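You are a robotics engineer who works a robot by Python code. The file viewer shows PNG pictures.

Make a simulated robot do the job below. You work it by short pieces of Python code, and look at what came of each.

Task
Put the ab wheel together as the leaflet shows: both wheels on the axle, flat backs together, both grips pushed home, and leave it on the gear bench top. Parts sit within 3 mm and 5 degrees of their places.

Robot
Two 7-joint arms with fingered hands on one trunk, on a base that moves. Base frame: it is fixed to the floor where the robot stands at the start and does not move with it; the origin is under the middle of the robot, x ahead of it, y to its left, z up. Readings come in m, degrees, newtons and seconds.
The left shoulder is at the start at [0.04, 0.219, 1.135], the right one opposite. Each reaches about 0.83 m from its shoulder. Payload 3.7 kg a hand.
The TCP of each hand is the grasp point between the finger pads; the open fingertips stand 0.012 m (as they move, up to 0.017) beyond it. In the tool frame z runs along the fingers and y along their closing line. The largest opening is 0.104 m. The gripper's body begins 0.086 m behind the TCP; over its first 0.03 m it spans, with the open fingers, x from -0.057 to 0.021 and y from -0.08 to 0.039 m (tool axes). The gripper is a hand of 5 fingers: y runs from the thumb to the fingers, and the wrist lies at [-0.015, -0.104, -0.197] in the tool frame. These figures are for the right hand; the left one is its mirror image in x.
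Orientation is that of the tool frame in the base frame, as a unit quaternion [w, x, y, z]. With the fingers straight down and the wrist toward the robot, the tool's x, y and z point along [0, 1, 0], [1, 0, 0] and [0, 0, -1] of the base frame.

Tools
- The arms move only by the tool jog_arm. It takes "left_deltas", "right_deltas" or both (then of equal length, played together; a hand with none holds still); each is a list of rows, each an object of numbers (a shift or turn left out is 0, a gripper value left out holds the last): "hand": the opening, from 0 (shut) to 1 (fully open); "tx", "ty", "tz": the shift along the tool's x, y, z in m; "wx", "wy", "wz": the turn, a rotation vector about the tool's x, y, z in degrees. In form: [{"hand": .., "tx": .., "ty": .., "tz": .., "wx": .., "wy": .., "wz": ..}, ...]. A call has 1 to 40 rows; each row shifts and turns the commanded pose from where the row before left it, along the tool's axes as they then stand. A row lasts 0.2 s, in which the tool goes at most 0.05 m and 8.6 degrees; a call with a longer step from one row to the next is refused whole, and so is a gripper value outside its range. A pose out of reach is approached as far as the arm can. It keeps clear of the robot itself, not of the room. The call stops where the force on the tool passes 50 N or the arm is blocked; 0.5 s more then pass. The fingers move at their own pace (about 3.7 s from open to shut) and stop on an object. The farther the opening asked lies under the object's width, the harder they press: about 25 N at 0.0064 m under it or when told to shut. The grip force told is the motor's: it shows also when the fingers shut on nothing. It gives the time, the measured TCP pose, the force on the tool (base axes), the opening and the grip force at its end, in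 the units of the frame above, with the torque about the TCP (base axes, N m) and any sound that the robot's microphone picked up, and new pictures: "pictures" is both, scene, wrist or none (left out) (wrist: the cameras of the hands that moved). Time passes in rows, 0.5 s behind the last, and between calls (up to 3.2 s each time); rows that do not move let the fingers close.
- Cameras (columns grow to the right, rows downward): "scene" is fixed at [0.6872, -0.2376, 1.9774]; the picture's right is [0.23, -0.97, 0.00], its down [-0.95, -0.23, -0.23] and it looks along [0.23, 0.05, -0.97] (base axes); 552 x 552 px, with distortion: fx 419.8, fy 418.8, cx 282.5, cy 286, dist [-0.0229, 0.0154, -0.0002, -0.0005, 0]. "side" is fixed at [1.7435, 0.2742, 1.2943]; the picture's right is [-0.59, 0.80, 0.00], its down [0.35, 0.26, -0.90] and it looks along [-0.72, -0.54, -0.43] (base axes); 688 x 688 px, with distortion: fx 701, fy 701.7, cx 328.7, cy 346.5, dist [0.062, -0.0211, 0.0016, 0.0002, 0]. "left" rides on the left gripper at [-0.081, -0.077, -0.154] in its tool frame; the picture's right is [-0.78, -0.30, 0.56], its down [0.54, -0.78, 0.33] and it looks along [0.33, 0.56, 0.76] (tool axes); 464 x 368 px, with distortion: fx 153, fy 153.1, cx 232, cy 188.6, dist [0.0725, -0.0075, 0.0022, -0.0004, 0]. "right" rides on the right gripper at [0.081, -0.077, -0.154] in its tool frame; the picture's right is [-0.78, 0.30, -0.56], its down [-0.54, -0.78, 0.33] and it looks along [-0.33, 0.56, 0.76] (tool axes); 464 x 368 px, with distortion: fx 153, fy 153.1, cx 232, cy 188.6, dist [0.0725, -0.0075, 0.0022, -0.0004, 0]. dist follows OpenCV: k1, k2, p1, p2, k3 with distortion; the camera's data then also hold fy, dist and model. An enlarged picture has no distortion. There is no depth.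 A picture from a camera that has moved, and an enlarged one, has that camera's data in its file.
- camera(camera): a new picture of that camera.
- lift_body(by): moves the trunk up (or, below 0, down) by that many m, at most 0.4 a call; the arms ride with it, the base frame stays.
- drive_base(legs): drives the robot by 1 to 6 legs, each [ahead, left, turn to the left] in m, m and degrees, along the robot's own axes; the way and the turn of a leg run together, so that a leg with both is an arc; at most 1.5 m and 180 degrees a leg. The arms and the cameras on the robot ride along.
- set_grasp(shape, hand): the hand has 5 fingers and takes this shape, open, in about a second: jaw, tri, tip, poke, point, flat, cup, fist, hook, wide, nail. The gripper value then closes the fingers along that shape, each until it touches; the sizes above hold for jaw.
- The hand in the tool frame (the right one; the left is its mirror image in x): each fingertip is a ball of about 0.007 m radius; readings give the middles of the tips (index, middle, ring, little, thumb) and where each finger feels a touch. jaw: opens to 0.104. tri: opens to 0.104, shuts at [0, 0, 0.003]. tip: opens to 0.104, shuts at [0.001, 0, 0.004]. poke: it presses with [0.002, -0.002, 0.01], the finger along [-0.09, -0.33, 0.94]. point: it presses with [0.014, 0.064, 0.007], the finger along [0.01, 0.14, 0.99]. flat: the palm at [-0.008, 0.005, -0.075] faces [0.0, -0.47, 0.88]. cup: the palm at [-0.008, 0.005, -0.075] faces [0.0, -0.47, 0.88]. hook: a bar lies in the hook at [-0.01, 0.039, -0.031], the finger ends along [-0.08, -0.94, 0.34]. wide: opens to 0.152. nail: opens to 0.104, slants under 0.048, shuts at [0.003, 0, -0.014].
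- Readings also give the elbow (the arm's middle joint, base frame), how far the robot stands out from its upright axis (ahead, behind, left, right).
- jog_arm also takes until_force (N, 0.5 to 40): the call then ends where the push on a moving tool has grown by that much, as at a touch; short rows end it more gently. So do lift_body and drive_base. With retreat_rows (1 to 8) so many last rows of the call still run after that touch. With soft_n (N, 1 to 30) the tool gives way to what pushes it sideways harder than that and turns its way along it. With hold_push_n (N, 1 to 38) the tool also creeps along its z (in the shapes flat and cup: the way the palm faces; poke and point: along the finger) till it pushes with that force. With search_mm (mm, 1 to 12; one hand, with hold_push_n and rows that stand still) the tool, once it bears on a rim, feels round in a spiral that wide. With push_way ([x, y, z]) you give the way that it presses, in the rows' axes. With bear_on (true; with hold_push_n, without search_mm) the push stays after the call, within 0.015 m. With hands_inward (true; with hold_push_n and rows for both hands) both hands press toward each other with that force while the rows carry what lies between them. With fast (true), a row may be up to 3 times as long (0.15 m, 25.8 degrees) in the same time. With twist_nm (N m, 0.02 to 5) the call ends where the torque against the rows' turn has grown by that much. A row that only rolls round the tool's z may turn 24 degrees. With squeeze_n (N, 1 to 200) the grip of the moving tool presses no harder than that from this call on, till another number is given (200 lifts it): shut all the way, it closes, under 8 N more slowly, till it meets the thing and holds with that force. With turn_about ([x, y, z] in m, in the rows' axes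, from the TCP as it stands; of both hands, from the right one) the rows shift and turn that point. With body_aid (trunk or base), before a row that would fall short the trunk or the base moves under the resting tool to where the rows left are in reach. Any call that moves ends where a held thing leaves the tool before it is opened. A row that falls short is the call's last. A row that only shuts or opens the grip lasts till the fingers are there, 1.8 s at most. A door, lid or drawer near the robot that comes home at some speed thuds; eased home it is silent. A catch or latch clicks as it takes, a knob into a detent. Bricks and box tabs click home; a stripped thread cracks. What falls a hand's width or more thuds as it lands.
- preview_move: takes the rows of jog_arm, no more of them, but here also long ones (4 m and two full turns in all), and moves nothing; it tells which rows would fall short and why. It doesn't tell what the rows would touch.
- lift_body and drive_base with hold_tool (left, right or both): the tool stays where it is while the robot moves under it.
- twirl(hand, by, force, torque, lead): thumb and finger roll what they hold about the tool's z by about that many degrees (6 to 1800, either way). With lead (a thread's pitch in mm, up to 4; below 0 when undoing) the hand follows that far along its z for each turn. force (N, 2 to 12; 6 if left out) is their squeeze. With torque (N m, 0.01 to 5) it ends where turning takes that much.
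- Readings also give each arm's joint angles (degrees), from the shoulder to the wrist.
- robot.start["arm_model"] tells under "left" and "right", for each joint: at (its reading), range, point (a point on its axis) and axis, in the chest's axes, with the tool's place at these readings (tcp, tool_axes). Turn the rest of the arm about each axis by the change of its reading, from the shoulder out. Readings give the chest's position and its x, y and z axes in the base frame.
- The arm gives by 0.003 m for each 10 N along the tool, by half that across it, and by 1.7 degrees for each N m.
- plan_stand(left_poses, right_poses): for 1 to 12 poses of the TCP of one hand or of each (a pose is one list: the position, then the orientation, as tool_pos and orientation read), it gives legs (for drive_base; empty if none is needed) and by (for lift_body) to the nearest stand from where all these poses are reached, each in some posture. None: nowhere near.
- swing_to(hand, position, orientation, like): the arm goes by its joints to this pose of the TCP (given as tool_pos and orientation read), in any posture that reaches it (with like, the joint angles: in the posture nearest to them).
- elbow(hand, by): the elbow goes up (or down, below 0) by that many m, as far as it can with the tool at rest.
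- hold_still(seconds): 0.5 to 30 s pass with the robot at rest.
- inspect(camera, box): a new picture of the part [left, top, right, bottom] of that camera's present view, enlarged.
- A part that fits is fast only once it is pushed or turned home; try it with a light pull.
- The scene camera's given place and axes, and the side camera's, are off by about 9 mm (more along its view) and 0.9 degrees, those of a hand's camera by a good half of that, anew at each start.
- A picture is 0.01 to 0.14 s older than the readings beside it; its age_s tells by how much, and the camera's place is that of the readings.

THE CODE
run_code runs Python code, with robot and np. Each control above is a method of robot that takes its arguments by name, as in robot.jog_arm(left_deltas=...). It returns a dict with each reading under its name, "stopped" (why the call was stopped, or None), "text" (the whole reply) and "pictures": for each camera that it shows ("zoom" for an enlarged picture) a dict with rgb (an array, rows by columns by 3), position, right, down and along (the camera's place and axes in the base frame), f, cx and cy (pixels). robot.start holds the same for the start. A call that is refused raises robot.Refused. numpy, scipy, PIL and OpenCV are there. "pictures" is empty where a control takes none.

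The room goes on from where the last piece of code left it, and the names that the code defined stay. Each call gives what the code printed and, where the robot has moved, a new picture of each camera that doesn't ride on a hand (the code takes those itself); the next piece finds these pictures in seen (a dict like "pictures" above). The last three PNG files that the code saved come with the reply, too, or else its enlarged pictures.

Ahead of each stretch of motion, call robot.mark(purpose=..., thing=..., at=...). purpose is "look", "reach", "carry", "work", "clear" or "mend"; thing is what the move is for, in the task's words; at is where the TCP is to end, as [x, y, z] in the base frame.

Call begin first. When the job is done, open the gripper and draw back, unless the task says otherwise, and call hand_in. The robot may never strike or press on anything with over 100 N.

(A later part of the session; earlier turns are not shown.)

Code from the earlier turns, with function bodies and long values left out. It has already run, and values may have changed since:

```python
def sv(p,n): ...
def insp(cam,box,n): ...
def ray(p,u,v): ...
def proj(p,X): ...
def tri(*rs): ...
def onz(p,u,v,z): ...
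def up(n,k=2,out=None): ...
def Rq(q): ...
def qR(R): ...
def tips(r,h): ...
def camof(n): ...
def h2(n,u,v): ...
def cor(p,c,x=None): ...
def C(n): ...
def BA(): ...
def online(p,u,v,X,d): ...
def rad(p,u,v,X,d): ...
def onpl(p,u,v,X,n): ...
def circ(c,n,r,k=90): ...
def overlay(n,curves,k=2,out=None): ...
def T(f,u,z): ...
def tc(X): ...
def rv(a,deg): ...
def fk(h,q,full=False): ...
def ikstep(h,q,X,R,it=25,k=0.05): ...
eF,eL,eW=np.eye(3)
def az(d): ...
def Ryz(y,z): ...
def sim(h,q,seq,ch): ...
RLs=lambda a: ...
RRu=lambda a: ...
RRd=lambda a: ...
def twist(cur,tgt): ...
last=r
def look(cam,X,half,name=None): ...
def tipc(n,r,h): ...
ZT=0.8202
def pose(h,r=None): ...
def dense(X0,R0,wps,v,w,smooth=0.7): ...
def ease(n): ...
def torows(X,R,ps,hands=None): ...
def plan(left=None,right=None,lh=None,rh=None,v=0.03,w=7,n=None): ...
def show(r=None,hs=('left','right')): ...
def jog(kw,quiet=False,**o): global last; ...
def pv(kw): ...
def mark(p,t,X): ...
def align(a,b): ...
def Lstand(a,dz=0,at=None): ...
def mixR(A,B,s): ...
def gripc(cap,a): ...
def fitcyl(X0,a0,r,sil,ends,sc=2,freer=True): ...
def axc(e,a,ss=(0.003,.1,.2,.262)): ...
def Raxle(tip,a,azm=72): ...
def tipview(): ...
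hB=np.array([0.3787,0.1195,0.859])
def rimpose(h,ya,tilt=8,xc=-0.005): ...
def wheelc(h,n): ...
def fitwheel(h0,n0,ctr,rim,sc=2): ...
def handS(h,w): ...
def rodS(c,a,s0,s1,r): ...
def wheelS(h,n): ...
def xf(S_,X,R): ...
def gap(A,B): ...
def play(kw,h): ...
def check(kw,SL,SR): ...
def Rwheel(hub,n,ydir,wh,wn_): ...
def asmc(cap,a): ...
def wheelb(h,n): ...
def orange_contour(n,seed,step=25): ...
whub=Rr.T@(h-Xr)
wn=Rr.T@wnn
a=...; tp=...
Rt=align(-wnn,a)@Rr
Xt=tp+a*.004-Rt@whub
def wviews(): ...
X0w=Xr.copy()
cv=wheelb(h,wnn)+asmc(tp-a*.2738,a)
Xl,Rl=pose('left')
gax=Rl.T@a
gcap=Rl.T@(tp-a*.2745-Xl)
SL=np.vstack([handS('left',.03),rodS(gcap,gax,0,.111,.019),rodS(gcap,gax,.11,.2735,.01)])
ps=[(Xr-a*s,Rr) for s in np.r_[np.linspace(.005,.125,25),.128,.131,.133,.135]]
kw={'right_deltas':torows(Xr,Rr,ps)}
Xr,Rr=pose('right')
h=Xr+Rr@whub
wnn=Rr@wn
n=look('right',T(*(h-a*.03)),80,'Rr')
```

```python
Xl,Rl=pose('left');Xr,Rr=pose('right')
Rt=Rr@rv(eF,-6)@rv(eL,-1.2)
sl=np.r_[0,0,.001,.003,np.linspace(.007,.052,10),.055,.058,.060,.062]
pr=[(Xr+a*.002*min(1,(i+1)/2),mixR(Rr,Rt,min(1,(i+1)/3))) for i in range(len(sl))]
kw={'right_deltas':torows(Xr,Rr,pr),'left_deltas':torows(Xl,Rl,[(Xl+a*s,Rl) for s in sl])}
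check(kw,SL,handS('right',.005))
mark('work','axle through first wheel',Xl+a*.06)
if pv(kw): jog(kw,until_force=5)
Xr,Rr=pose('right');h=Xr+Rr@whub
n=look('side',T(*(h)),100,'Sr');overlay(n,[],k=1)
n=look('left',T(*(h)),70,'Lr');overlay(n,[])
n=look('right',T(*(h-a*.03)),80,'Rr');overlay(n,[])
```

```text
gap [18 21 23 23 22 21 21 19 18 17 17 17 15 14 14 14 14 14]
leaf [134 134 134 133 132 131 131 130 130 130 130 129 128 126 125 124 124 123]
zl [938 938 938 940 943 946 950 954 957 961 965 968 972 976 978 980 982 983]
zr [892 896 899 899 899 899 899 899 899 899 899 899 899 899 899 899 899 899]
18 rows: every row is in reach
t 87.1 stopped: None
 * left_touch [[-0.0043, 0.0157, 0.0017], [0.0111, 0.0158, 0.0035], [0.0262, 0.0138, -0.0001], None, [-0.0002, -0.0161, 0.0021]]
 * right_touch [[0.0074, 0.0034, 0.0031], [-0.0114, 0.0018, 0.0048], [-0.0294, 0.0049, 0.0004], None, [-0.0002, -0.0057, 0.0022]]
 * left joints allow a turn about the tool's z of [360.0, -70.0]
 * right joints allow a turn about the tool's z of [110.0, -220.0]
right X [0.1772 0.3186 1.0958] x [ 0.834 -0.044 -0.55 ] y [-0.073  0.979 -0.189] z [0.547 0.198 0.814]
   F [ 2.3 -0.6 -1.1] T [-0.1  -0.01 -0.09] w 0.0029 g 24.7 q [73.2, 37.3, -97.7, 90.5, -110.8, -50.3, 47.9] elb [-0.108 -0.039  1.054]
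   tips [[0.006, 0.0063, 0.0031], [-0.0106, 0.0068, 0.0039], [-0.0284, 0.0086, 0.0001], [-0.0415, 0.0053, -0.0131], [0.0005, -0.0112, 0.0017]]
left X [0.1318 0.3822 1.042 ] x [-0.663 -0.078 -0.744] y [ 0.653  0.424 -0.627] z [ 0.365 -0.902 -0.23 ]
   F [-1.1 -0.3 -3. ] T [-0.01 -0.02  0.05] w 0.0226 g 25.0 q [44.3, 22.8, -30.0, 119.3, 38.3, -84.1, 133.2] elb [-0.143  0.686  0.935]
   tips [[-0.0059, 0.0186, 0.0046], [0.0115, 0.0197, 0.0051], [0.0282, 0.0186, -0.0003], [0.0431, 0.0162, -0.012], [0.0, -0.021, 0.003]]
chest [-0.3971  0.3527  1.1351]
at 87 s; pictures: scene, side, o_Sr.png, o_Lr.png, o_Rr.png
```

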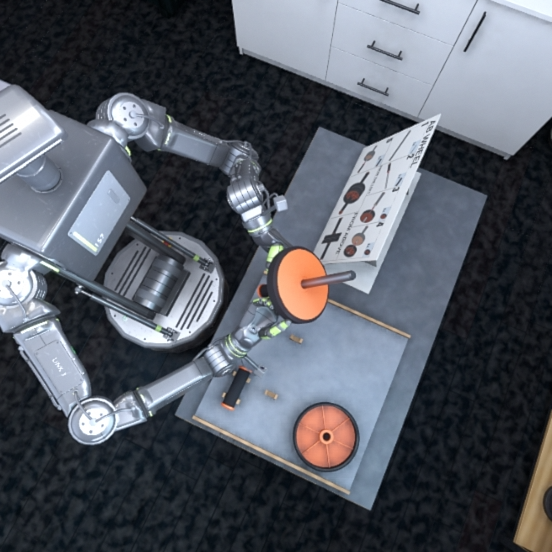

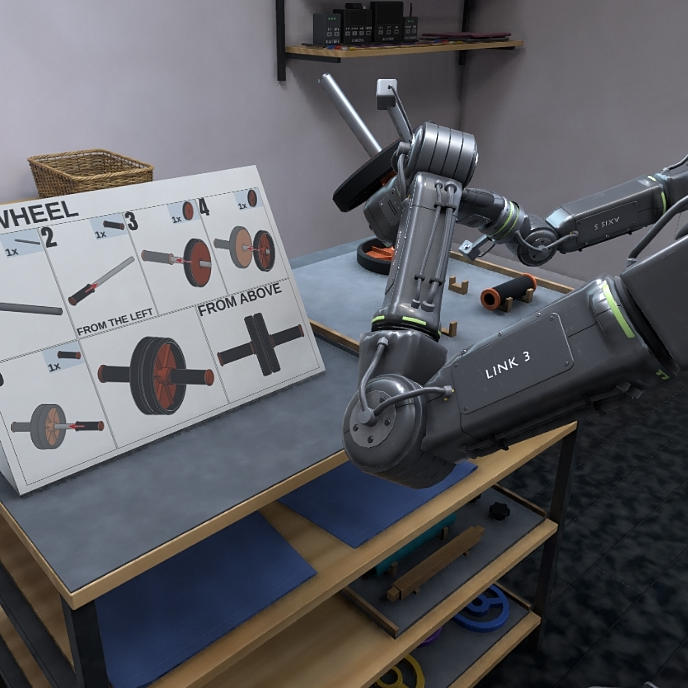

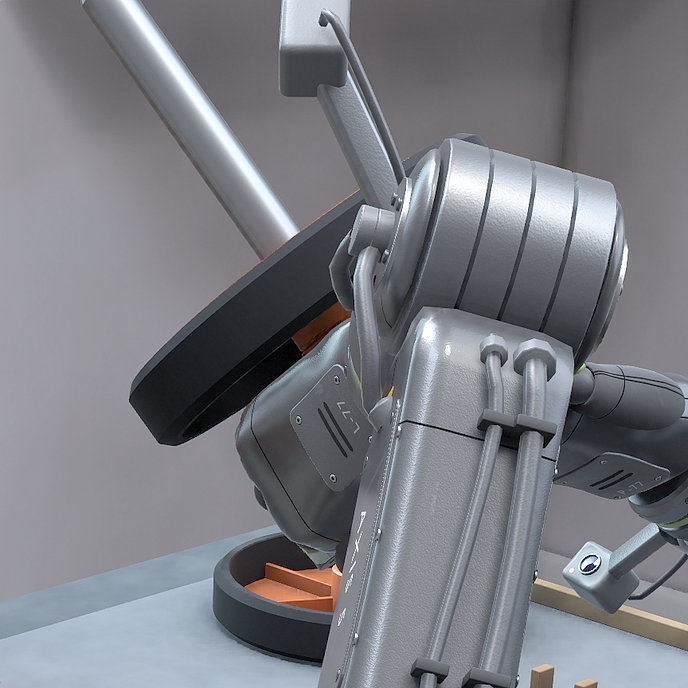

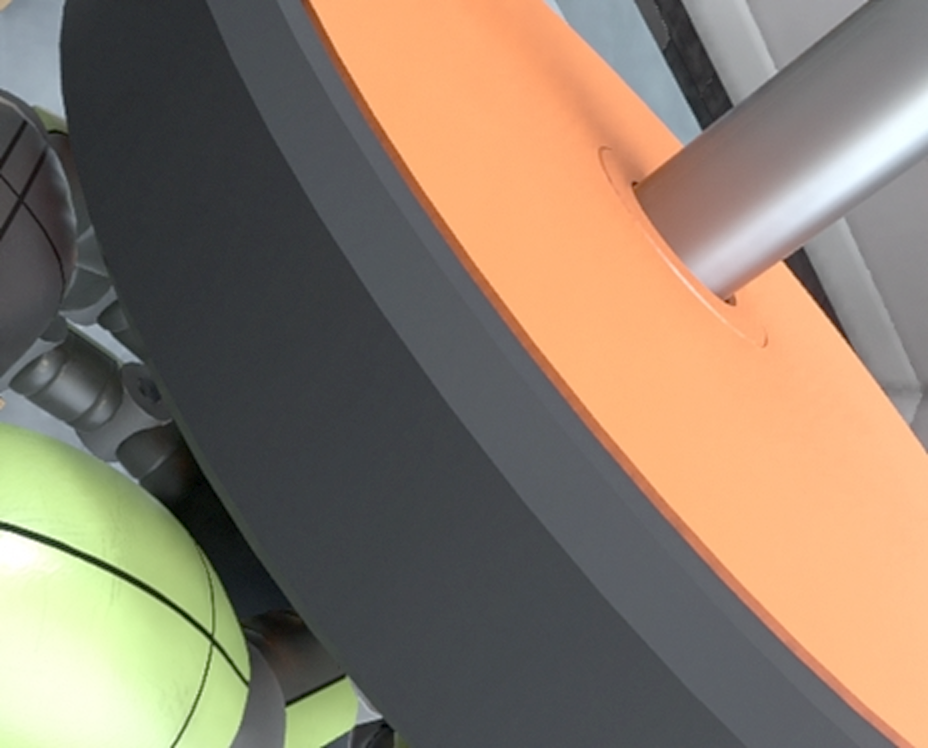

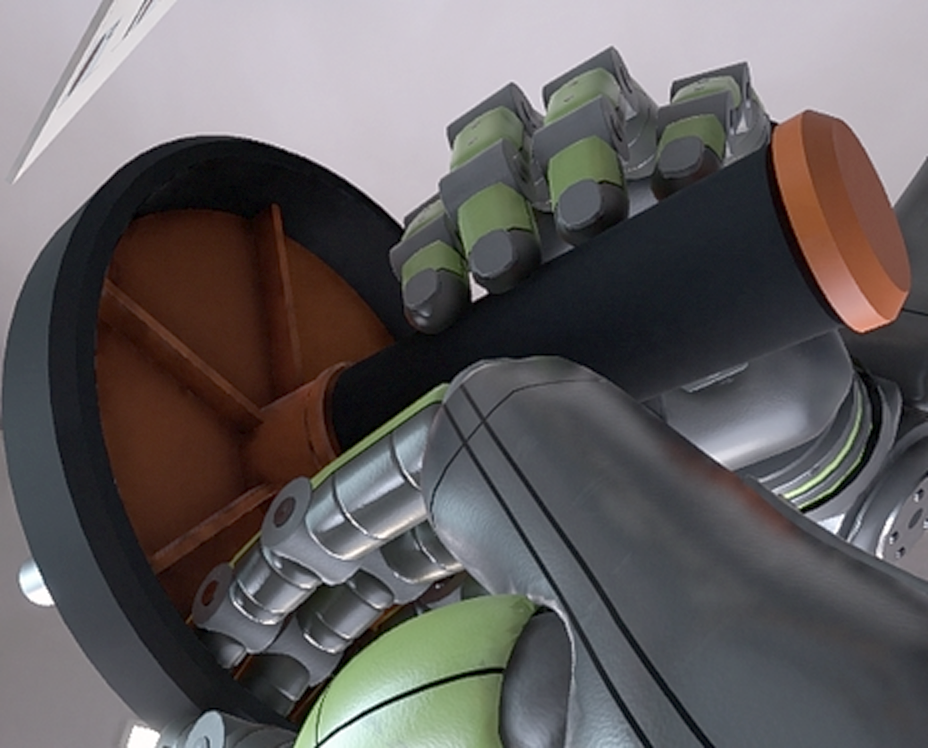

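```python
mark('clear','first wheel',Xr-a*.014)
jog({'right_deltas':[{'hand':0.24}]},quiet=True)
Xl,Rl=pose('left');Xr,Rr=pose('right')
kw=plan(left=[(Xl+a*.026,Rl)],right=[(Xr-a*.014,Rr)],n=5)
jog(kw)
Xl,Rl=pose('left');Xr,Rr=pose('right');mm=Xl+Rl@(gcap+gax*.1108);a=Rl@gax
cv=wheelb(mm,-a)+asmc(mm-a*.1108,a)
n=look('scene',T(*(mm+a*.04)),70,'Tr');overlay(n,cv)
n=look('side',T(*(mm+a*.05)),100,'Sr');overlay(n,cv)
n=look('right',T(*(mm-a*.03)),80,'Rr');overlay(n,[])
```

```text
t 90.6 stopped: None
 * left_touch [[-0.0057, 0.016, 0.0019], [0.011, 0.0152, 0.0027], [0.0276, 0.0132, -0.0001], None, [-0.0004, -0.0159, 0.0024]]
 * left joints allow a turn about the tool's z of [360.0, -70.0]
 * right joints allow a turn about the tool's z of [120.0, -220.0]
left X [0.1496 0.3883 1.0618] x [-0.665 -0.079 -0.742] y [ 0.652  0.424 -0.629] z [ 0.364 -0.902 -0.23 ]
   F [-0.2  0.2 -3.7] T [-0.06  0.14  0.  ] w 0.0224 g 24.8 q [48.3, 22.1, -28.6, 115.2, 41.0, -85.0, 131.4] elb [-0.129  0.682  0.949]
   tips [[-0.005, 0.0202, 0.0046], [0.0118, 0.0193, 0.0039], [0.0275, 0.0181, -0.0007], [0.0431, 0.0162, -0.012], [-0.0016, -0.0212, 0.0036]]
right X [0.1671 0.3157 1.0851] x [ 0.834 -0.044 -0.55 ] y [-0.073  0.979 -0.189] z [0.547 0.198 0.814]
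   F [-0.4  0.3  0. ] T [ 0.02 -0.01 -0.01] w 0.0251 g 0.1 q [71.9, 38.1, -98.0, 91.8, -111.2, -51.1, 46.7] elb [-0.115 -0.046  1.051]
   tips [[0.0063, 0.0191, 0.0038], [-0.011, 0.0198, 0.0044], [-0.0278, 0.0206, -0.0007], [-0.0428, 0.0221, -0.0126], [0.001, -0.0203, 0.0029]]
chest [-0.3971  0.3527  1.1351]
at 91 s; pictures: scene, side, o_Tr.png, o_Sr.png, o_Rr.png
```

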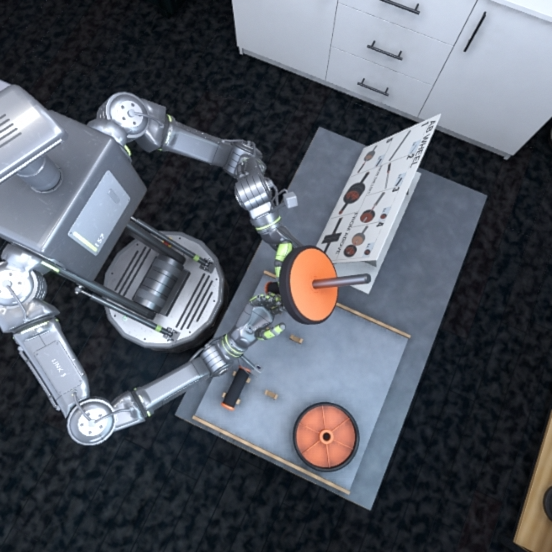

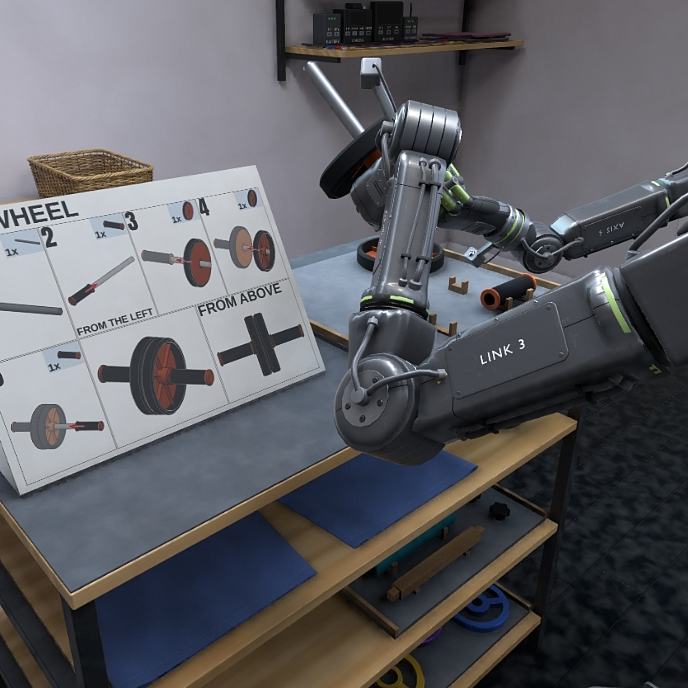

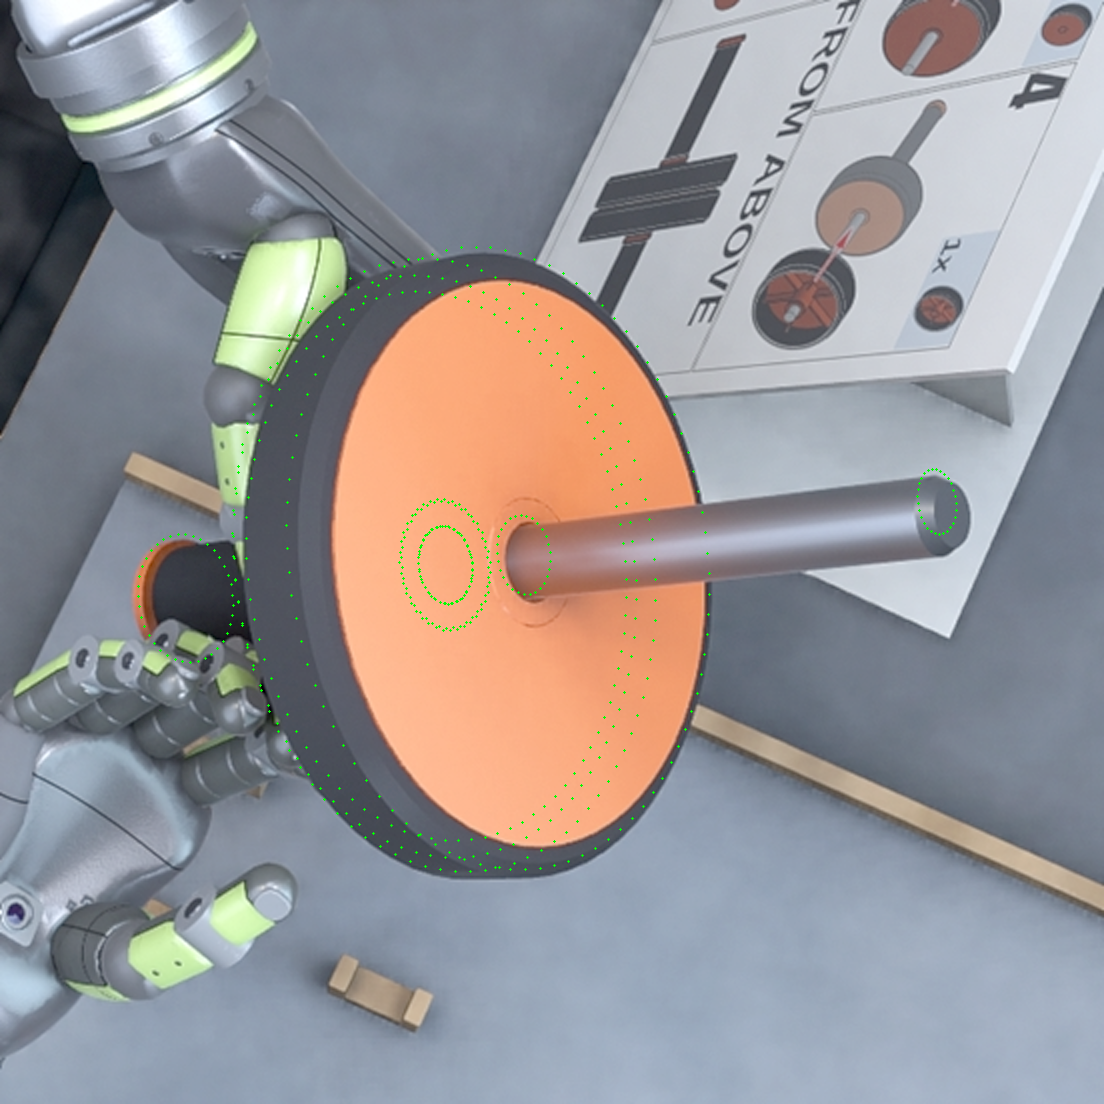

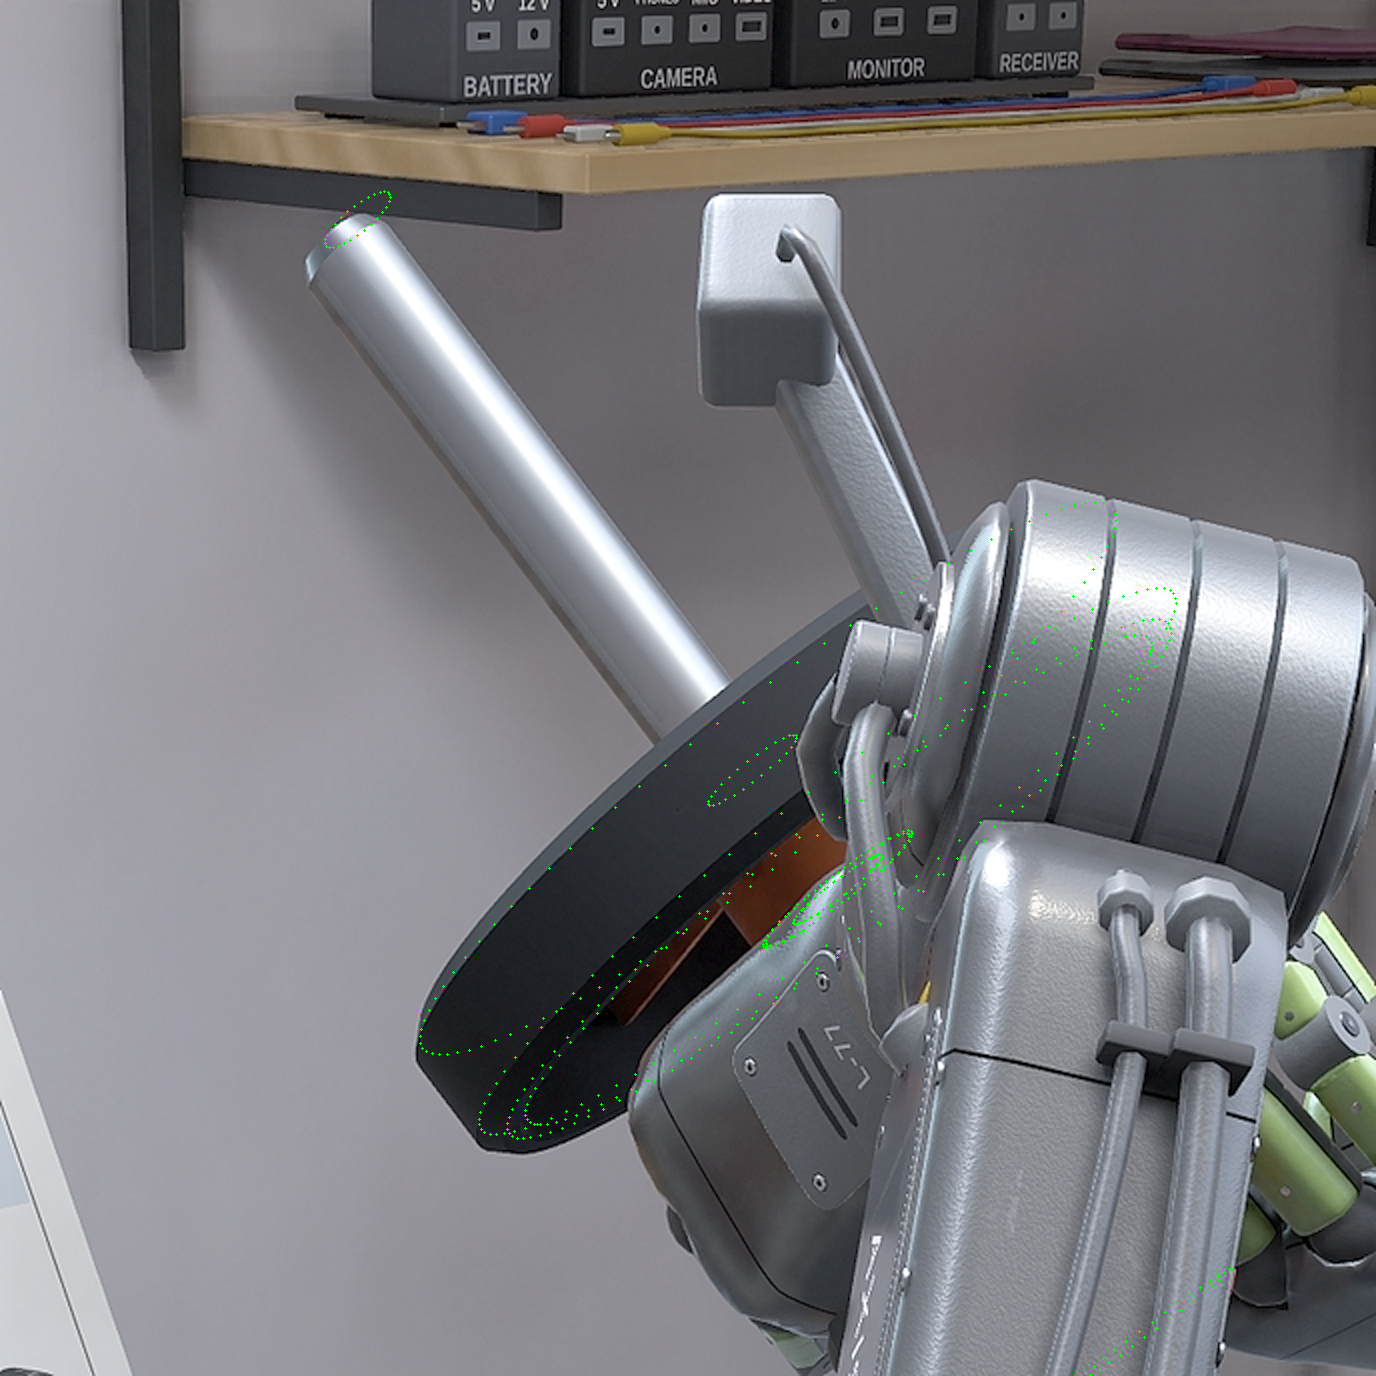

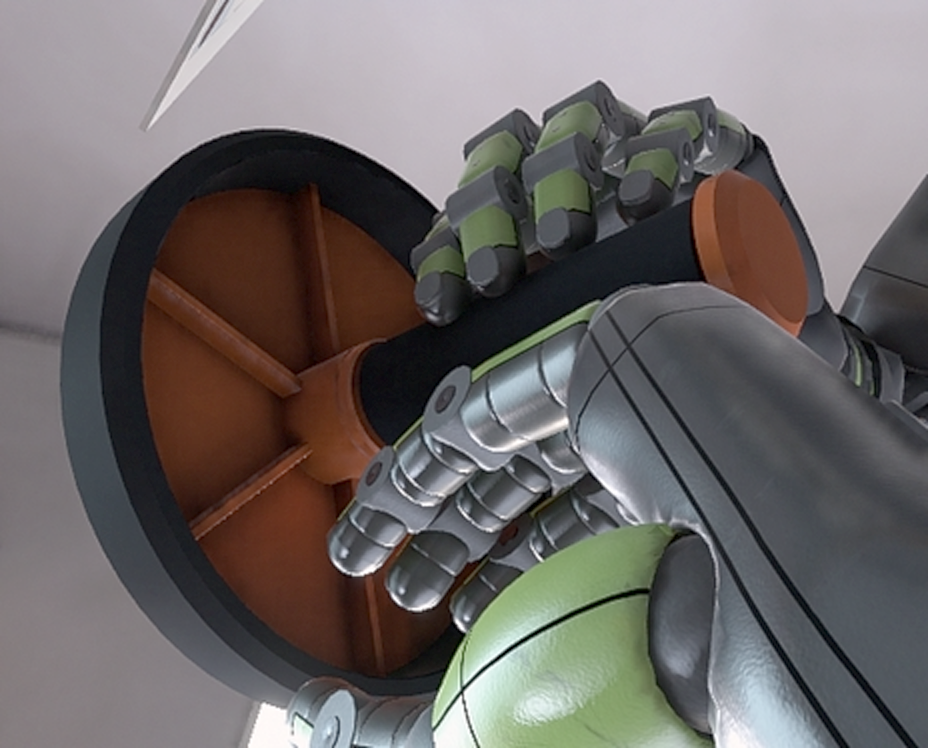

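```python
gax_t,gcap_t=gax.copy(),gcap.copy()
SL=np.vstack([handS('left',.03),rodS(gcap,gax,0,.111,.019),rodS(gcap,gax,.11,.2735,.01),wheelS(gcap+gax*.1108,-gax)])
gax=np.array([-0.9889,0.04,-0.135]);gax/=np.linalg.norm(gax);gcap=np.array([0.066,-0.0055,0.0098]);print(gax_t,gcap_t)
ST=np.array([0.072,0.505,ZT])
Xs,Rs_=Lstand(-40,0.012)
XWB,RWB=rimpose(hB,34,xc=-0.013);print(XWB)
yp=Rr[:,1]-a*(Rr[:,1]@a)
kw=plan(left=[(Xl+[-.004,.02,0.002],mixR(Rl,Rs_,.03)),([.115,.45,1.04],mixR(Rl,Rs_,.5)),(Xs+[0.003,-.005,.05],mixR(Rl,Rs_,.97)),(Xs,Rs_)],
        right=[(Xr-yp*.07,Rr),([.22,.17,1.04],mixR(Rr,RWB,.4)),(XWB+[-.015,.012,.085],mixR(Rr,RWB,.88)),(XWB+[0,0,.04],RWB)],rh=0.32,v=.022,w=7)
check(kw,SL,handS('right',.033));pv(kw)
```

```text
[-0.9914  0.0553 -0.1188] [ 0.0675 -0.0057  0.0061]
[0.3055 0.0858 0.8485]
gap [ 15  20  33  55  73  84  96 109 119 130 143 157 170 180 192 205 219 235 241 243 248 255 265 278 292 304 312 314]
leaf [74 71 68 65 64 65 66 68 70 72 74 75 76 77 77 78 78 79 78 78 76 74 70 66 62 58 56 55]
zl [1003 1004 1004 1003 1000  995  990  984  978  972  966  959  952  944  935  926  917  907  898  888  878  869  859  850  839  831  825  824]
zr [890 893 898 902 901 895 890 886 883 882 882 886 891 900 910 921 933 946 959 960 949 938 926 914 899 885 876 873]
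28 rows: every row is in reach
at 91 s; pictures: scene, side
```

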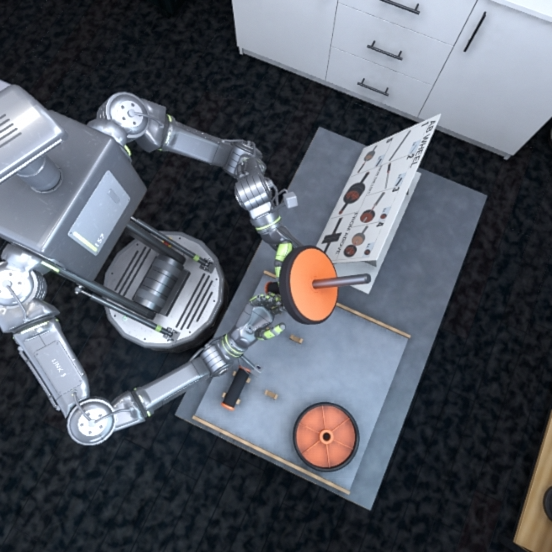

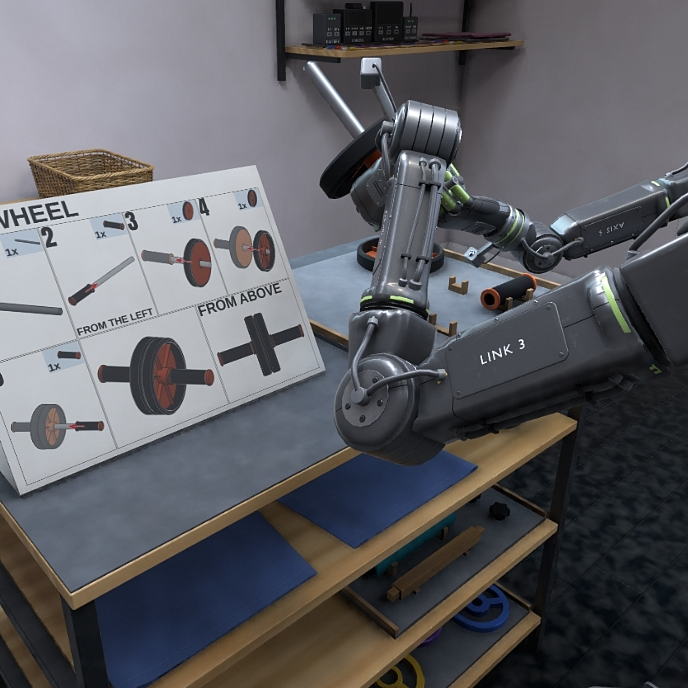

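```python
kw=plan(left=[(Xl+[-.004,.02,0.002],mixR(Rl,Rs_,.03)),([.115,.45,1.04],mixR(Rl,Rs_,.5)),(Xs+[0.003,-.005,.05],mixR(Rl,Rs_,.97)),(Xs,Rs_)],
        right=[(Xr-yp*.07,Rr),([.22,.17,1.075],mixR(Rr,RWB,.4)),(XWB+[-.015,.012,.085],mixR(Rr,RWB,.88)),(XWB+[0,0,.04],RWB)],rh=0.32,v=.022,w=6.5)
if pv(kw):
    mark('reach','second wheel',XWB);jog(kw)
Xl,Rl=pose('left');mm=Xl+Rl@(gcap+gax*.1108);a=Rl@gax
cv=wheelb(mm,-a)+asmc(mm-a*.1108,a)
n=look('scene',T(*(mm+a*.04)),50,'Tr');overlay(n,cv)
n=look('side',T(*(mm+a*.05)),100,'Sr');overlay(n,cv)
n=look('right',T(*(hB-az(27)*.04)),70,'Ro');overlay(n,wheelc(hB,eW)+tipc(n,last,'right'))
```

```text
30 rows: every row is in reach
t 97.1 stopped: None
 * left_touch [[-0.0052, 0.0148, 0.0022], [0.0123, 0.0155, 0.0044], [0.0291, 0.0137, 0.0012], None, [0.001, -0.0165, 0.002]]
 * left joints allow a turn about the tool's z of [30.0, -130.0]
 * right joints allow a turn about the tool's z of [10.0, -10.0]
left X [0.0723 0.5076 0.8984] x [-0.072  0.123 -0.99 ] y [0.645 0.763 0.047] z [ 0.761 -0.635 -0.134]
   F [-0.4 -0.3 -3.6] T [-0.02 -0.01 -0.01] w 0.0224 g 25.3 q [-6.1, 33.8, -28.4, 126.1, -43.3, -41.5, 150.5] elb [-0.374  0.74   0.867]
   tips [[-0.0054, 0.0177, 0.0046], [0.0122, 0.0193, 0.0037], [0.0293, 0.0193, 0.0005], [0.0431, 0.0162, -0.012], [0.0012, -0.0216, 0.0024]]
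right X [0.3068 0.087  0.8895] x [-0.558  0.83   0.002] y [0.821 0.552 0.145] z [ 0.119  0.082 -0.989]
   F [ 0.3 -0.3  0.4] T [0.01 0.   0.02] w 0.0334 g 0.0 q [86.2, 33.2, -97.6, 42.1, 122.2, -42.0, -39.2] elb [-0.087 -0.023  1.115]
   tips [[0.006, 0.024, 0.0042], [-0.0126, 0.0235, 0.0041], [-0.0266, 0.0242, 0.0004], [-0.0426, 0.0259, -0.0117], [0.0002, -0.0251, 0.0034]]
chest [-0.3978  0.3537  1.135 ]
at 97 s; pictures: scene, side, o_Tr.png, o_Sr.png, o_Ro.png
```

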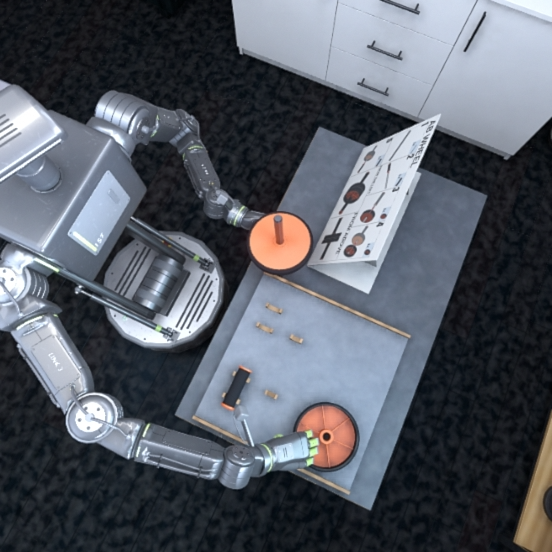

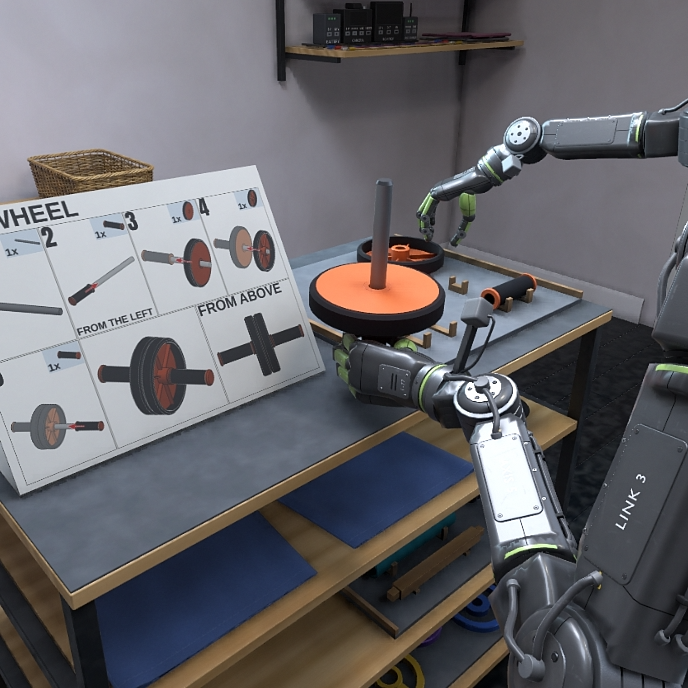

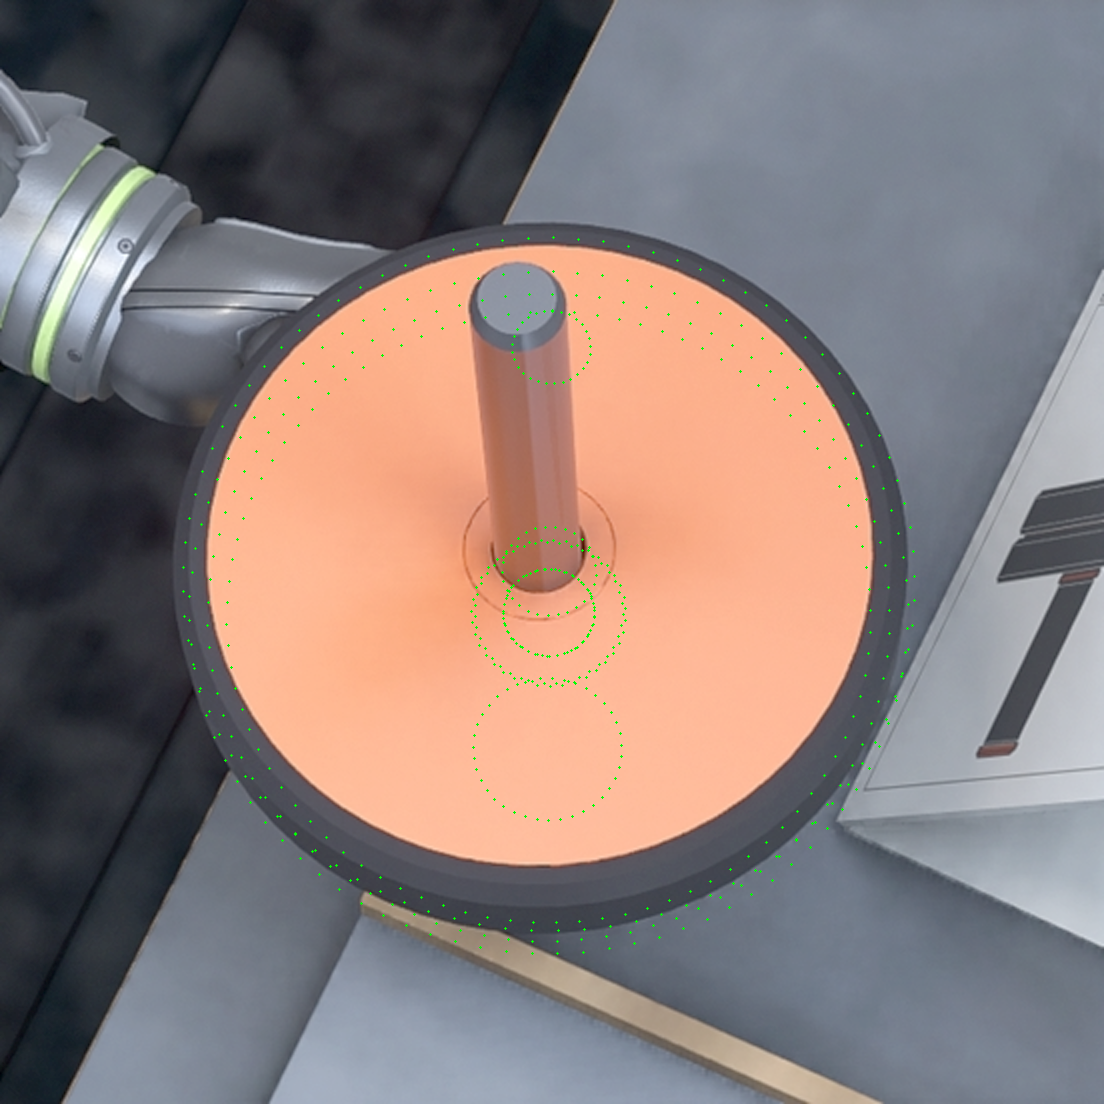

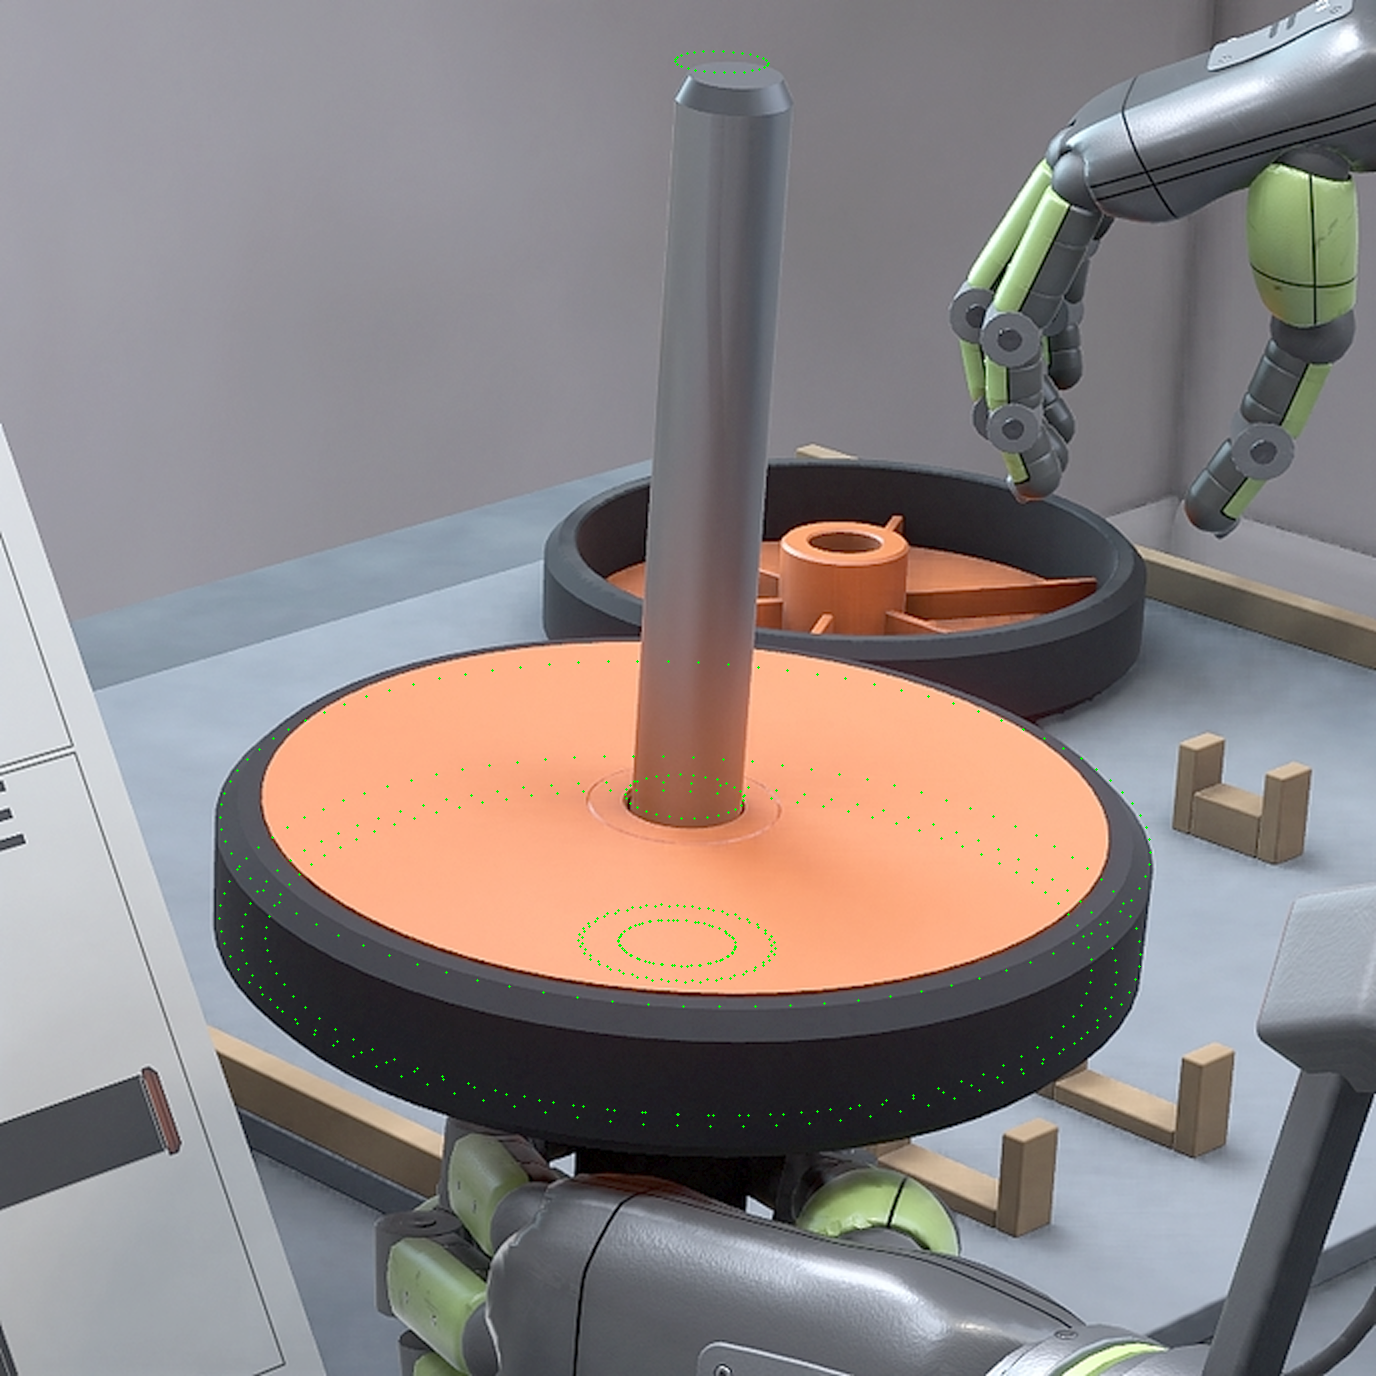

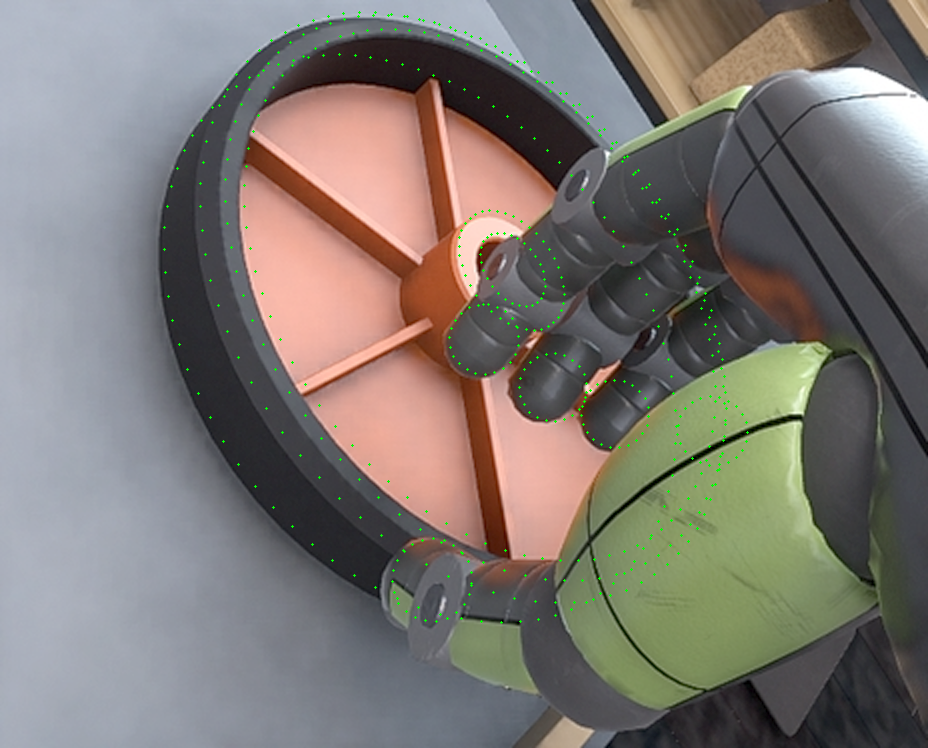

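```python
tp,a=fitcyl(mm+a*.1635,a,.01,[],[('Sr',736,76,0),('Tr',517.5,298,0),('Sr',685,804,-.134),('Tr',539,549,-.134)])
gax=Rl.T@a;gcap=Rl.T@(tp-a*.2738-Xl);print(gax,gcap,tp-a*.2738)
Rt=mixR(np.eye(3),align(a,eW),.75)@Rl;cap=tp-a*.2738
Xt=np.array([cap[0],cap[1],ZT+.0015])-Rt@gcap
XW=XWB+[-.001,0,-.002]
kw=plan(left=[(Xt,Rt)],right=[(XW,RWB)],v=.007);
for k in kw: kw[k]+=[{}]
if pv(kw):
    jog(kw,until_force=4)
    if last['stopped'] is None:
        Xl,Rl=pose('left')
        kw={'left_deltas':torows(Xl,Rl,[(Xl-eW*s,Rl) for s in (.001,.002,.003,.004,.004)]),'right_deltas':[{'hand':0.}]*5}
        jog(kw)
```

```text
fit [0.0596 0.5107 1.1054] [-0.0522  0.0175  0.9985] r 0.01 res [ 0.2  0.1  0.3 -0.2  0.1  0.1 -0.2 -0.2  0.1 -0.   0.2  0.1]
[-0.9824  0.0268 -0.185 ] [ 0.0654 -0.0035  0.0112] [0.0739 0.5059 0.832 ]
11 rows: every row is in reach
t 99.8 stopped: None
 * left_touch [[-0.0047, 0.0148, 0.0011], [0.0119, 0.0138, 0.0038], [0.0278, 0.013, 0.0009], None, [0.0, -0.0169, 0.002]]
 * left joints allow a turn about the tool's z of [40.0, -130.0]
 * right joints allow a turn about the tool's z of [10.0, -10.0]
left X [0.076  0.5064 0.8878] x [-0.111  0.131 -0.985] y [0.648 0.762 0.028] z [ 0.754 -0.635 -0.169]
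   F [ 0.2 -0.4 -3.5] T [ 0.04 -0.    0.  ] w 0.0224 g 25.2 q [-4.7, 34.5, -29.6, 125.3, -40.5, -43.0, 148.9] elb [-0.362  0.745  0.866]
   tips [[-0.0054, 0.0177, 0.0046], [0.0122, 0.0193, 0.0037], [0.0281, 0.0184, -0.0008], [0.0431, 0.0162, -0.012], [0.0002, -0.0218, 0.003]]
right X [0.3046 0.0852 0.8447] x [-0.559  0.829  0.001] y [0.822 0.554 0.135] z [ 0.111  0.076 -0.991]
   F [ 0.4 -0.3  0.3] T [-0.02 -0.01 -0.04] w 0.0334 g 0.0 q [80.8, 31.5, -94.9, 38.3, 122.5, -40.4, -43.6] elb [-0.085 -0.016  1.089]
   tips [[0.006, 0.024, 0.0042], [-0.0126, 0.0235, 0.0041], [-0.0266, 0.0242, 0.0004], [-0.0426, 0.0259, -0.0117], [0.0002, -0.0251, 0.0034]]
chest [-0.3978  0.3537  1.1351]
t 101.3 stopped: None
 * left_touch [[-0.0044, 0.0142, 0.0021], [0.0122, 0.0142, 0.0041], [0.028, 0.0136, 0.0012], None, [0.0004, -0.0168, 0.0024]]
 * right_touch [[0.0082, 0.0046, 0.0034], [-0.0111, 0.0012, 0.0022], None, None, [-0.0008, -0.0056, 0.0041]]
 * left joints allow a turn about the tool's z of [30.0, -130.0]
 * right joints allow a turn about the tool's z of [10.0, -10.0]
left X [0.0761 0.5073 0.887 ] x [-0.105  0.134 -0.985] y [0.647 0.762 0.035] z [ 0.755 -0.634 -0.167]
   F [ 1.2 -0.6  2.1] T [ 0.05 -0.07 -0.01] w 0.0224 g 24.6 q [-5.1, 34.1, -29.5, 124.8, -41.4, -42.3, 149.3] elb [-0.366  0.744  0.867]
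   tips [[-0.0054, 0.0177, 0.0046], [0.0122, 0.0193, 0.0037], [0.0281, 0.0184, -0.0008], [0.0431, 0.0162, -0.012], [0.0002, -0.0218, 0.003]]
right X [0.3037 0.0844 0.8463] x [-0.559  0.829  0.001] y [0.821 0.554 0.137] z [ 0.113  0.077 -0.991]
   F [1.2 0.1 0.5] T [ 0.08  0.06 -0.01] w 0.0034 g 13.4 q [80.8, 31.3, -94.8, 38.1, 122.6, -40.5, -43.7] elb [-0.082 -0.017  1.089]
   tips [[0.006, 0.0093, 0.0041], [-0.0099, 0.0072, 0.004], [-0.0272, 0.0085, 0.0001], [-0.0419, 0.0166, -0.0122], [0.0002, -0.0119, 0.0036]]
chest [-0.3992  0.3531  1.135 ]
at 101 s; pictures: scene, side
```

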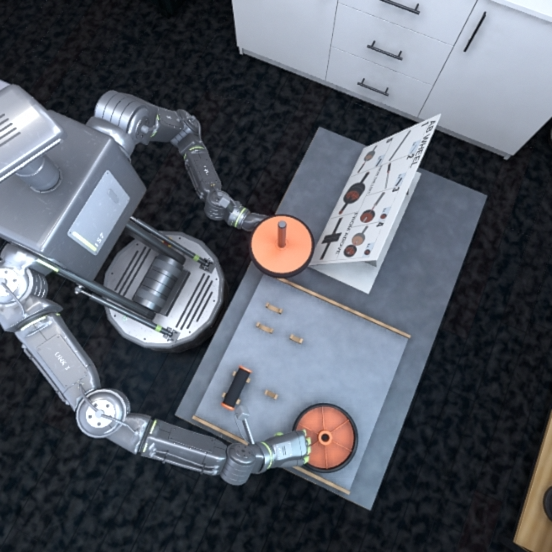

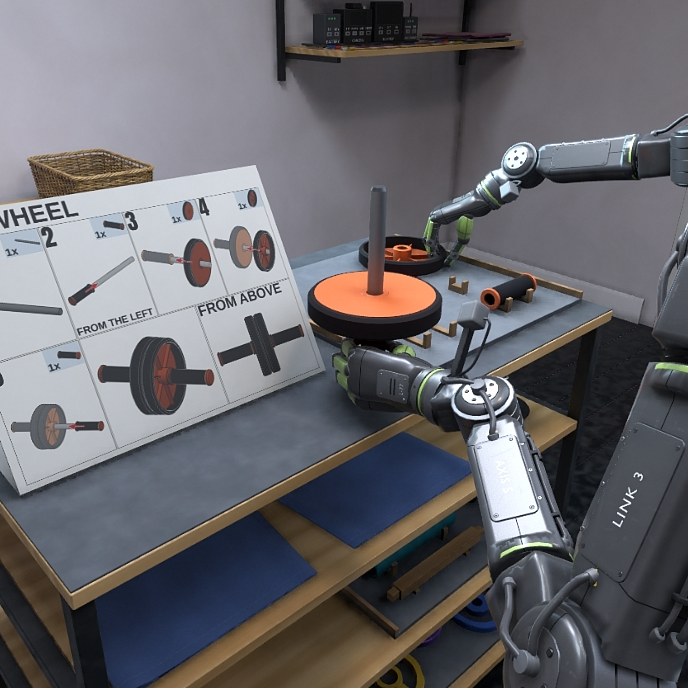

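```python
Xr,Rr=pose('right')
whub=np.array([-0.030,0.073,0.019]);wn=np.array([-0.075,0.355,-0.932]);wn/=np.linalg.norm(wn)
Rt=align(Rr@wn,eW)@Rr
kw=plan(right=[(Xr+[0,0,.02],mixR(Rr,Rt,.4)),(Xr+[-.012,.012,.065],Rt)],n=7)
kw['right_deltas']=[{'hand':0.},{'hand':0.}]+kw['right_deltas']
mark('carry','second wheel',[0.03,0.44,0.975])
if pv(kw): jog(kw)
Xr,Rr=pose('right');cv=wheelc(Xr+Rr@whub,Rr@wn)
n=look('side',T(*(Xr+Rr@whub+[0,0,.03])),90,'Sp');overlay(n,cv)
n=look('scene',T(*(Xr+Rr@whub)),50,'Tp');overlay(n,cv)
n=look('scene',T(*(ST+[0,0,.18])),50,'Tr');overlay(n,[])
```

```text
9 rows: every row is in reach
t 103.6 stopped: None
 * left_touch [[-0.0047, 0.0152, 0.0024], [0.0112, 0.0151, 0.0044], [0.0271, 0.0132, 0.0008], None, [0.0, -0.0169, 0.0017]]
 * right_touch [[0.0024, 0.0101, -0.0003], [-0.0078, 0.0028, 0.0031], [-0.0269, 0.0003, -0.0027], None, [0.0005, -0.0038, 0.0043]]
 * right joints allow a turn about the tool's z of [0.0, -40.0]
right X [0.2927 0.0967 0.9098] x [-0.555  0.829 -0.074] y [0.764 0.543 0.348] z [ 0.329  0.137 -0.934]
   F [ 0.8 -0.5 -2.9] T [-0.04  0.17 -0.02] w 0.0029 g 25.4 q [86.1, 44.8, -98.6, 64.3, 118.1, -23.5, -35.1] elb [-0.123 -0.077  1.12 ]
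   tips [[0.0006, 0.0112, 0.0046], [-0.009, 0.0056, 0.0038], [-0.0277, 0.0053, -0.0015], [-0.0424, 0.015, -0.0128], [0.0032, -0.0077, 0.002]]
chest [-0.3997  0.3526  1.1363]
at 104 s; pictures: scene, side, o_Sp.png, o_Tp.png, o_Tr.png
```

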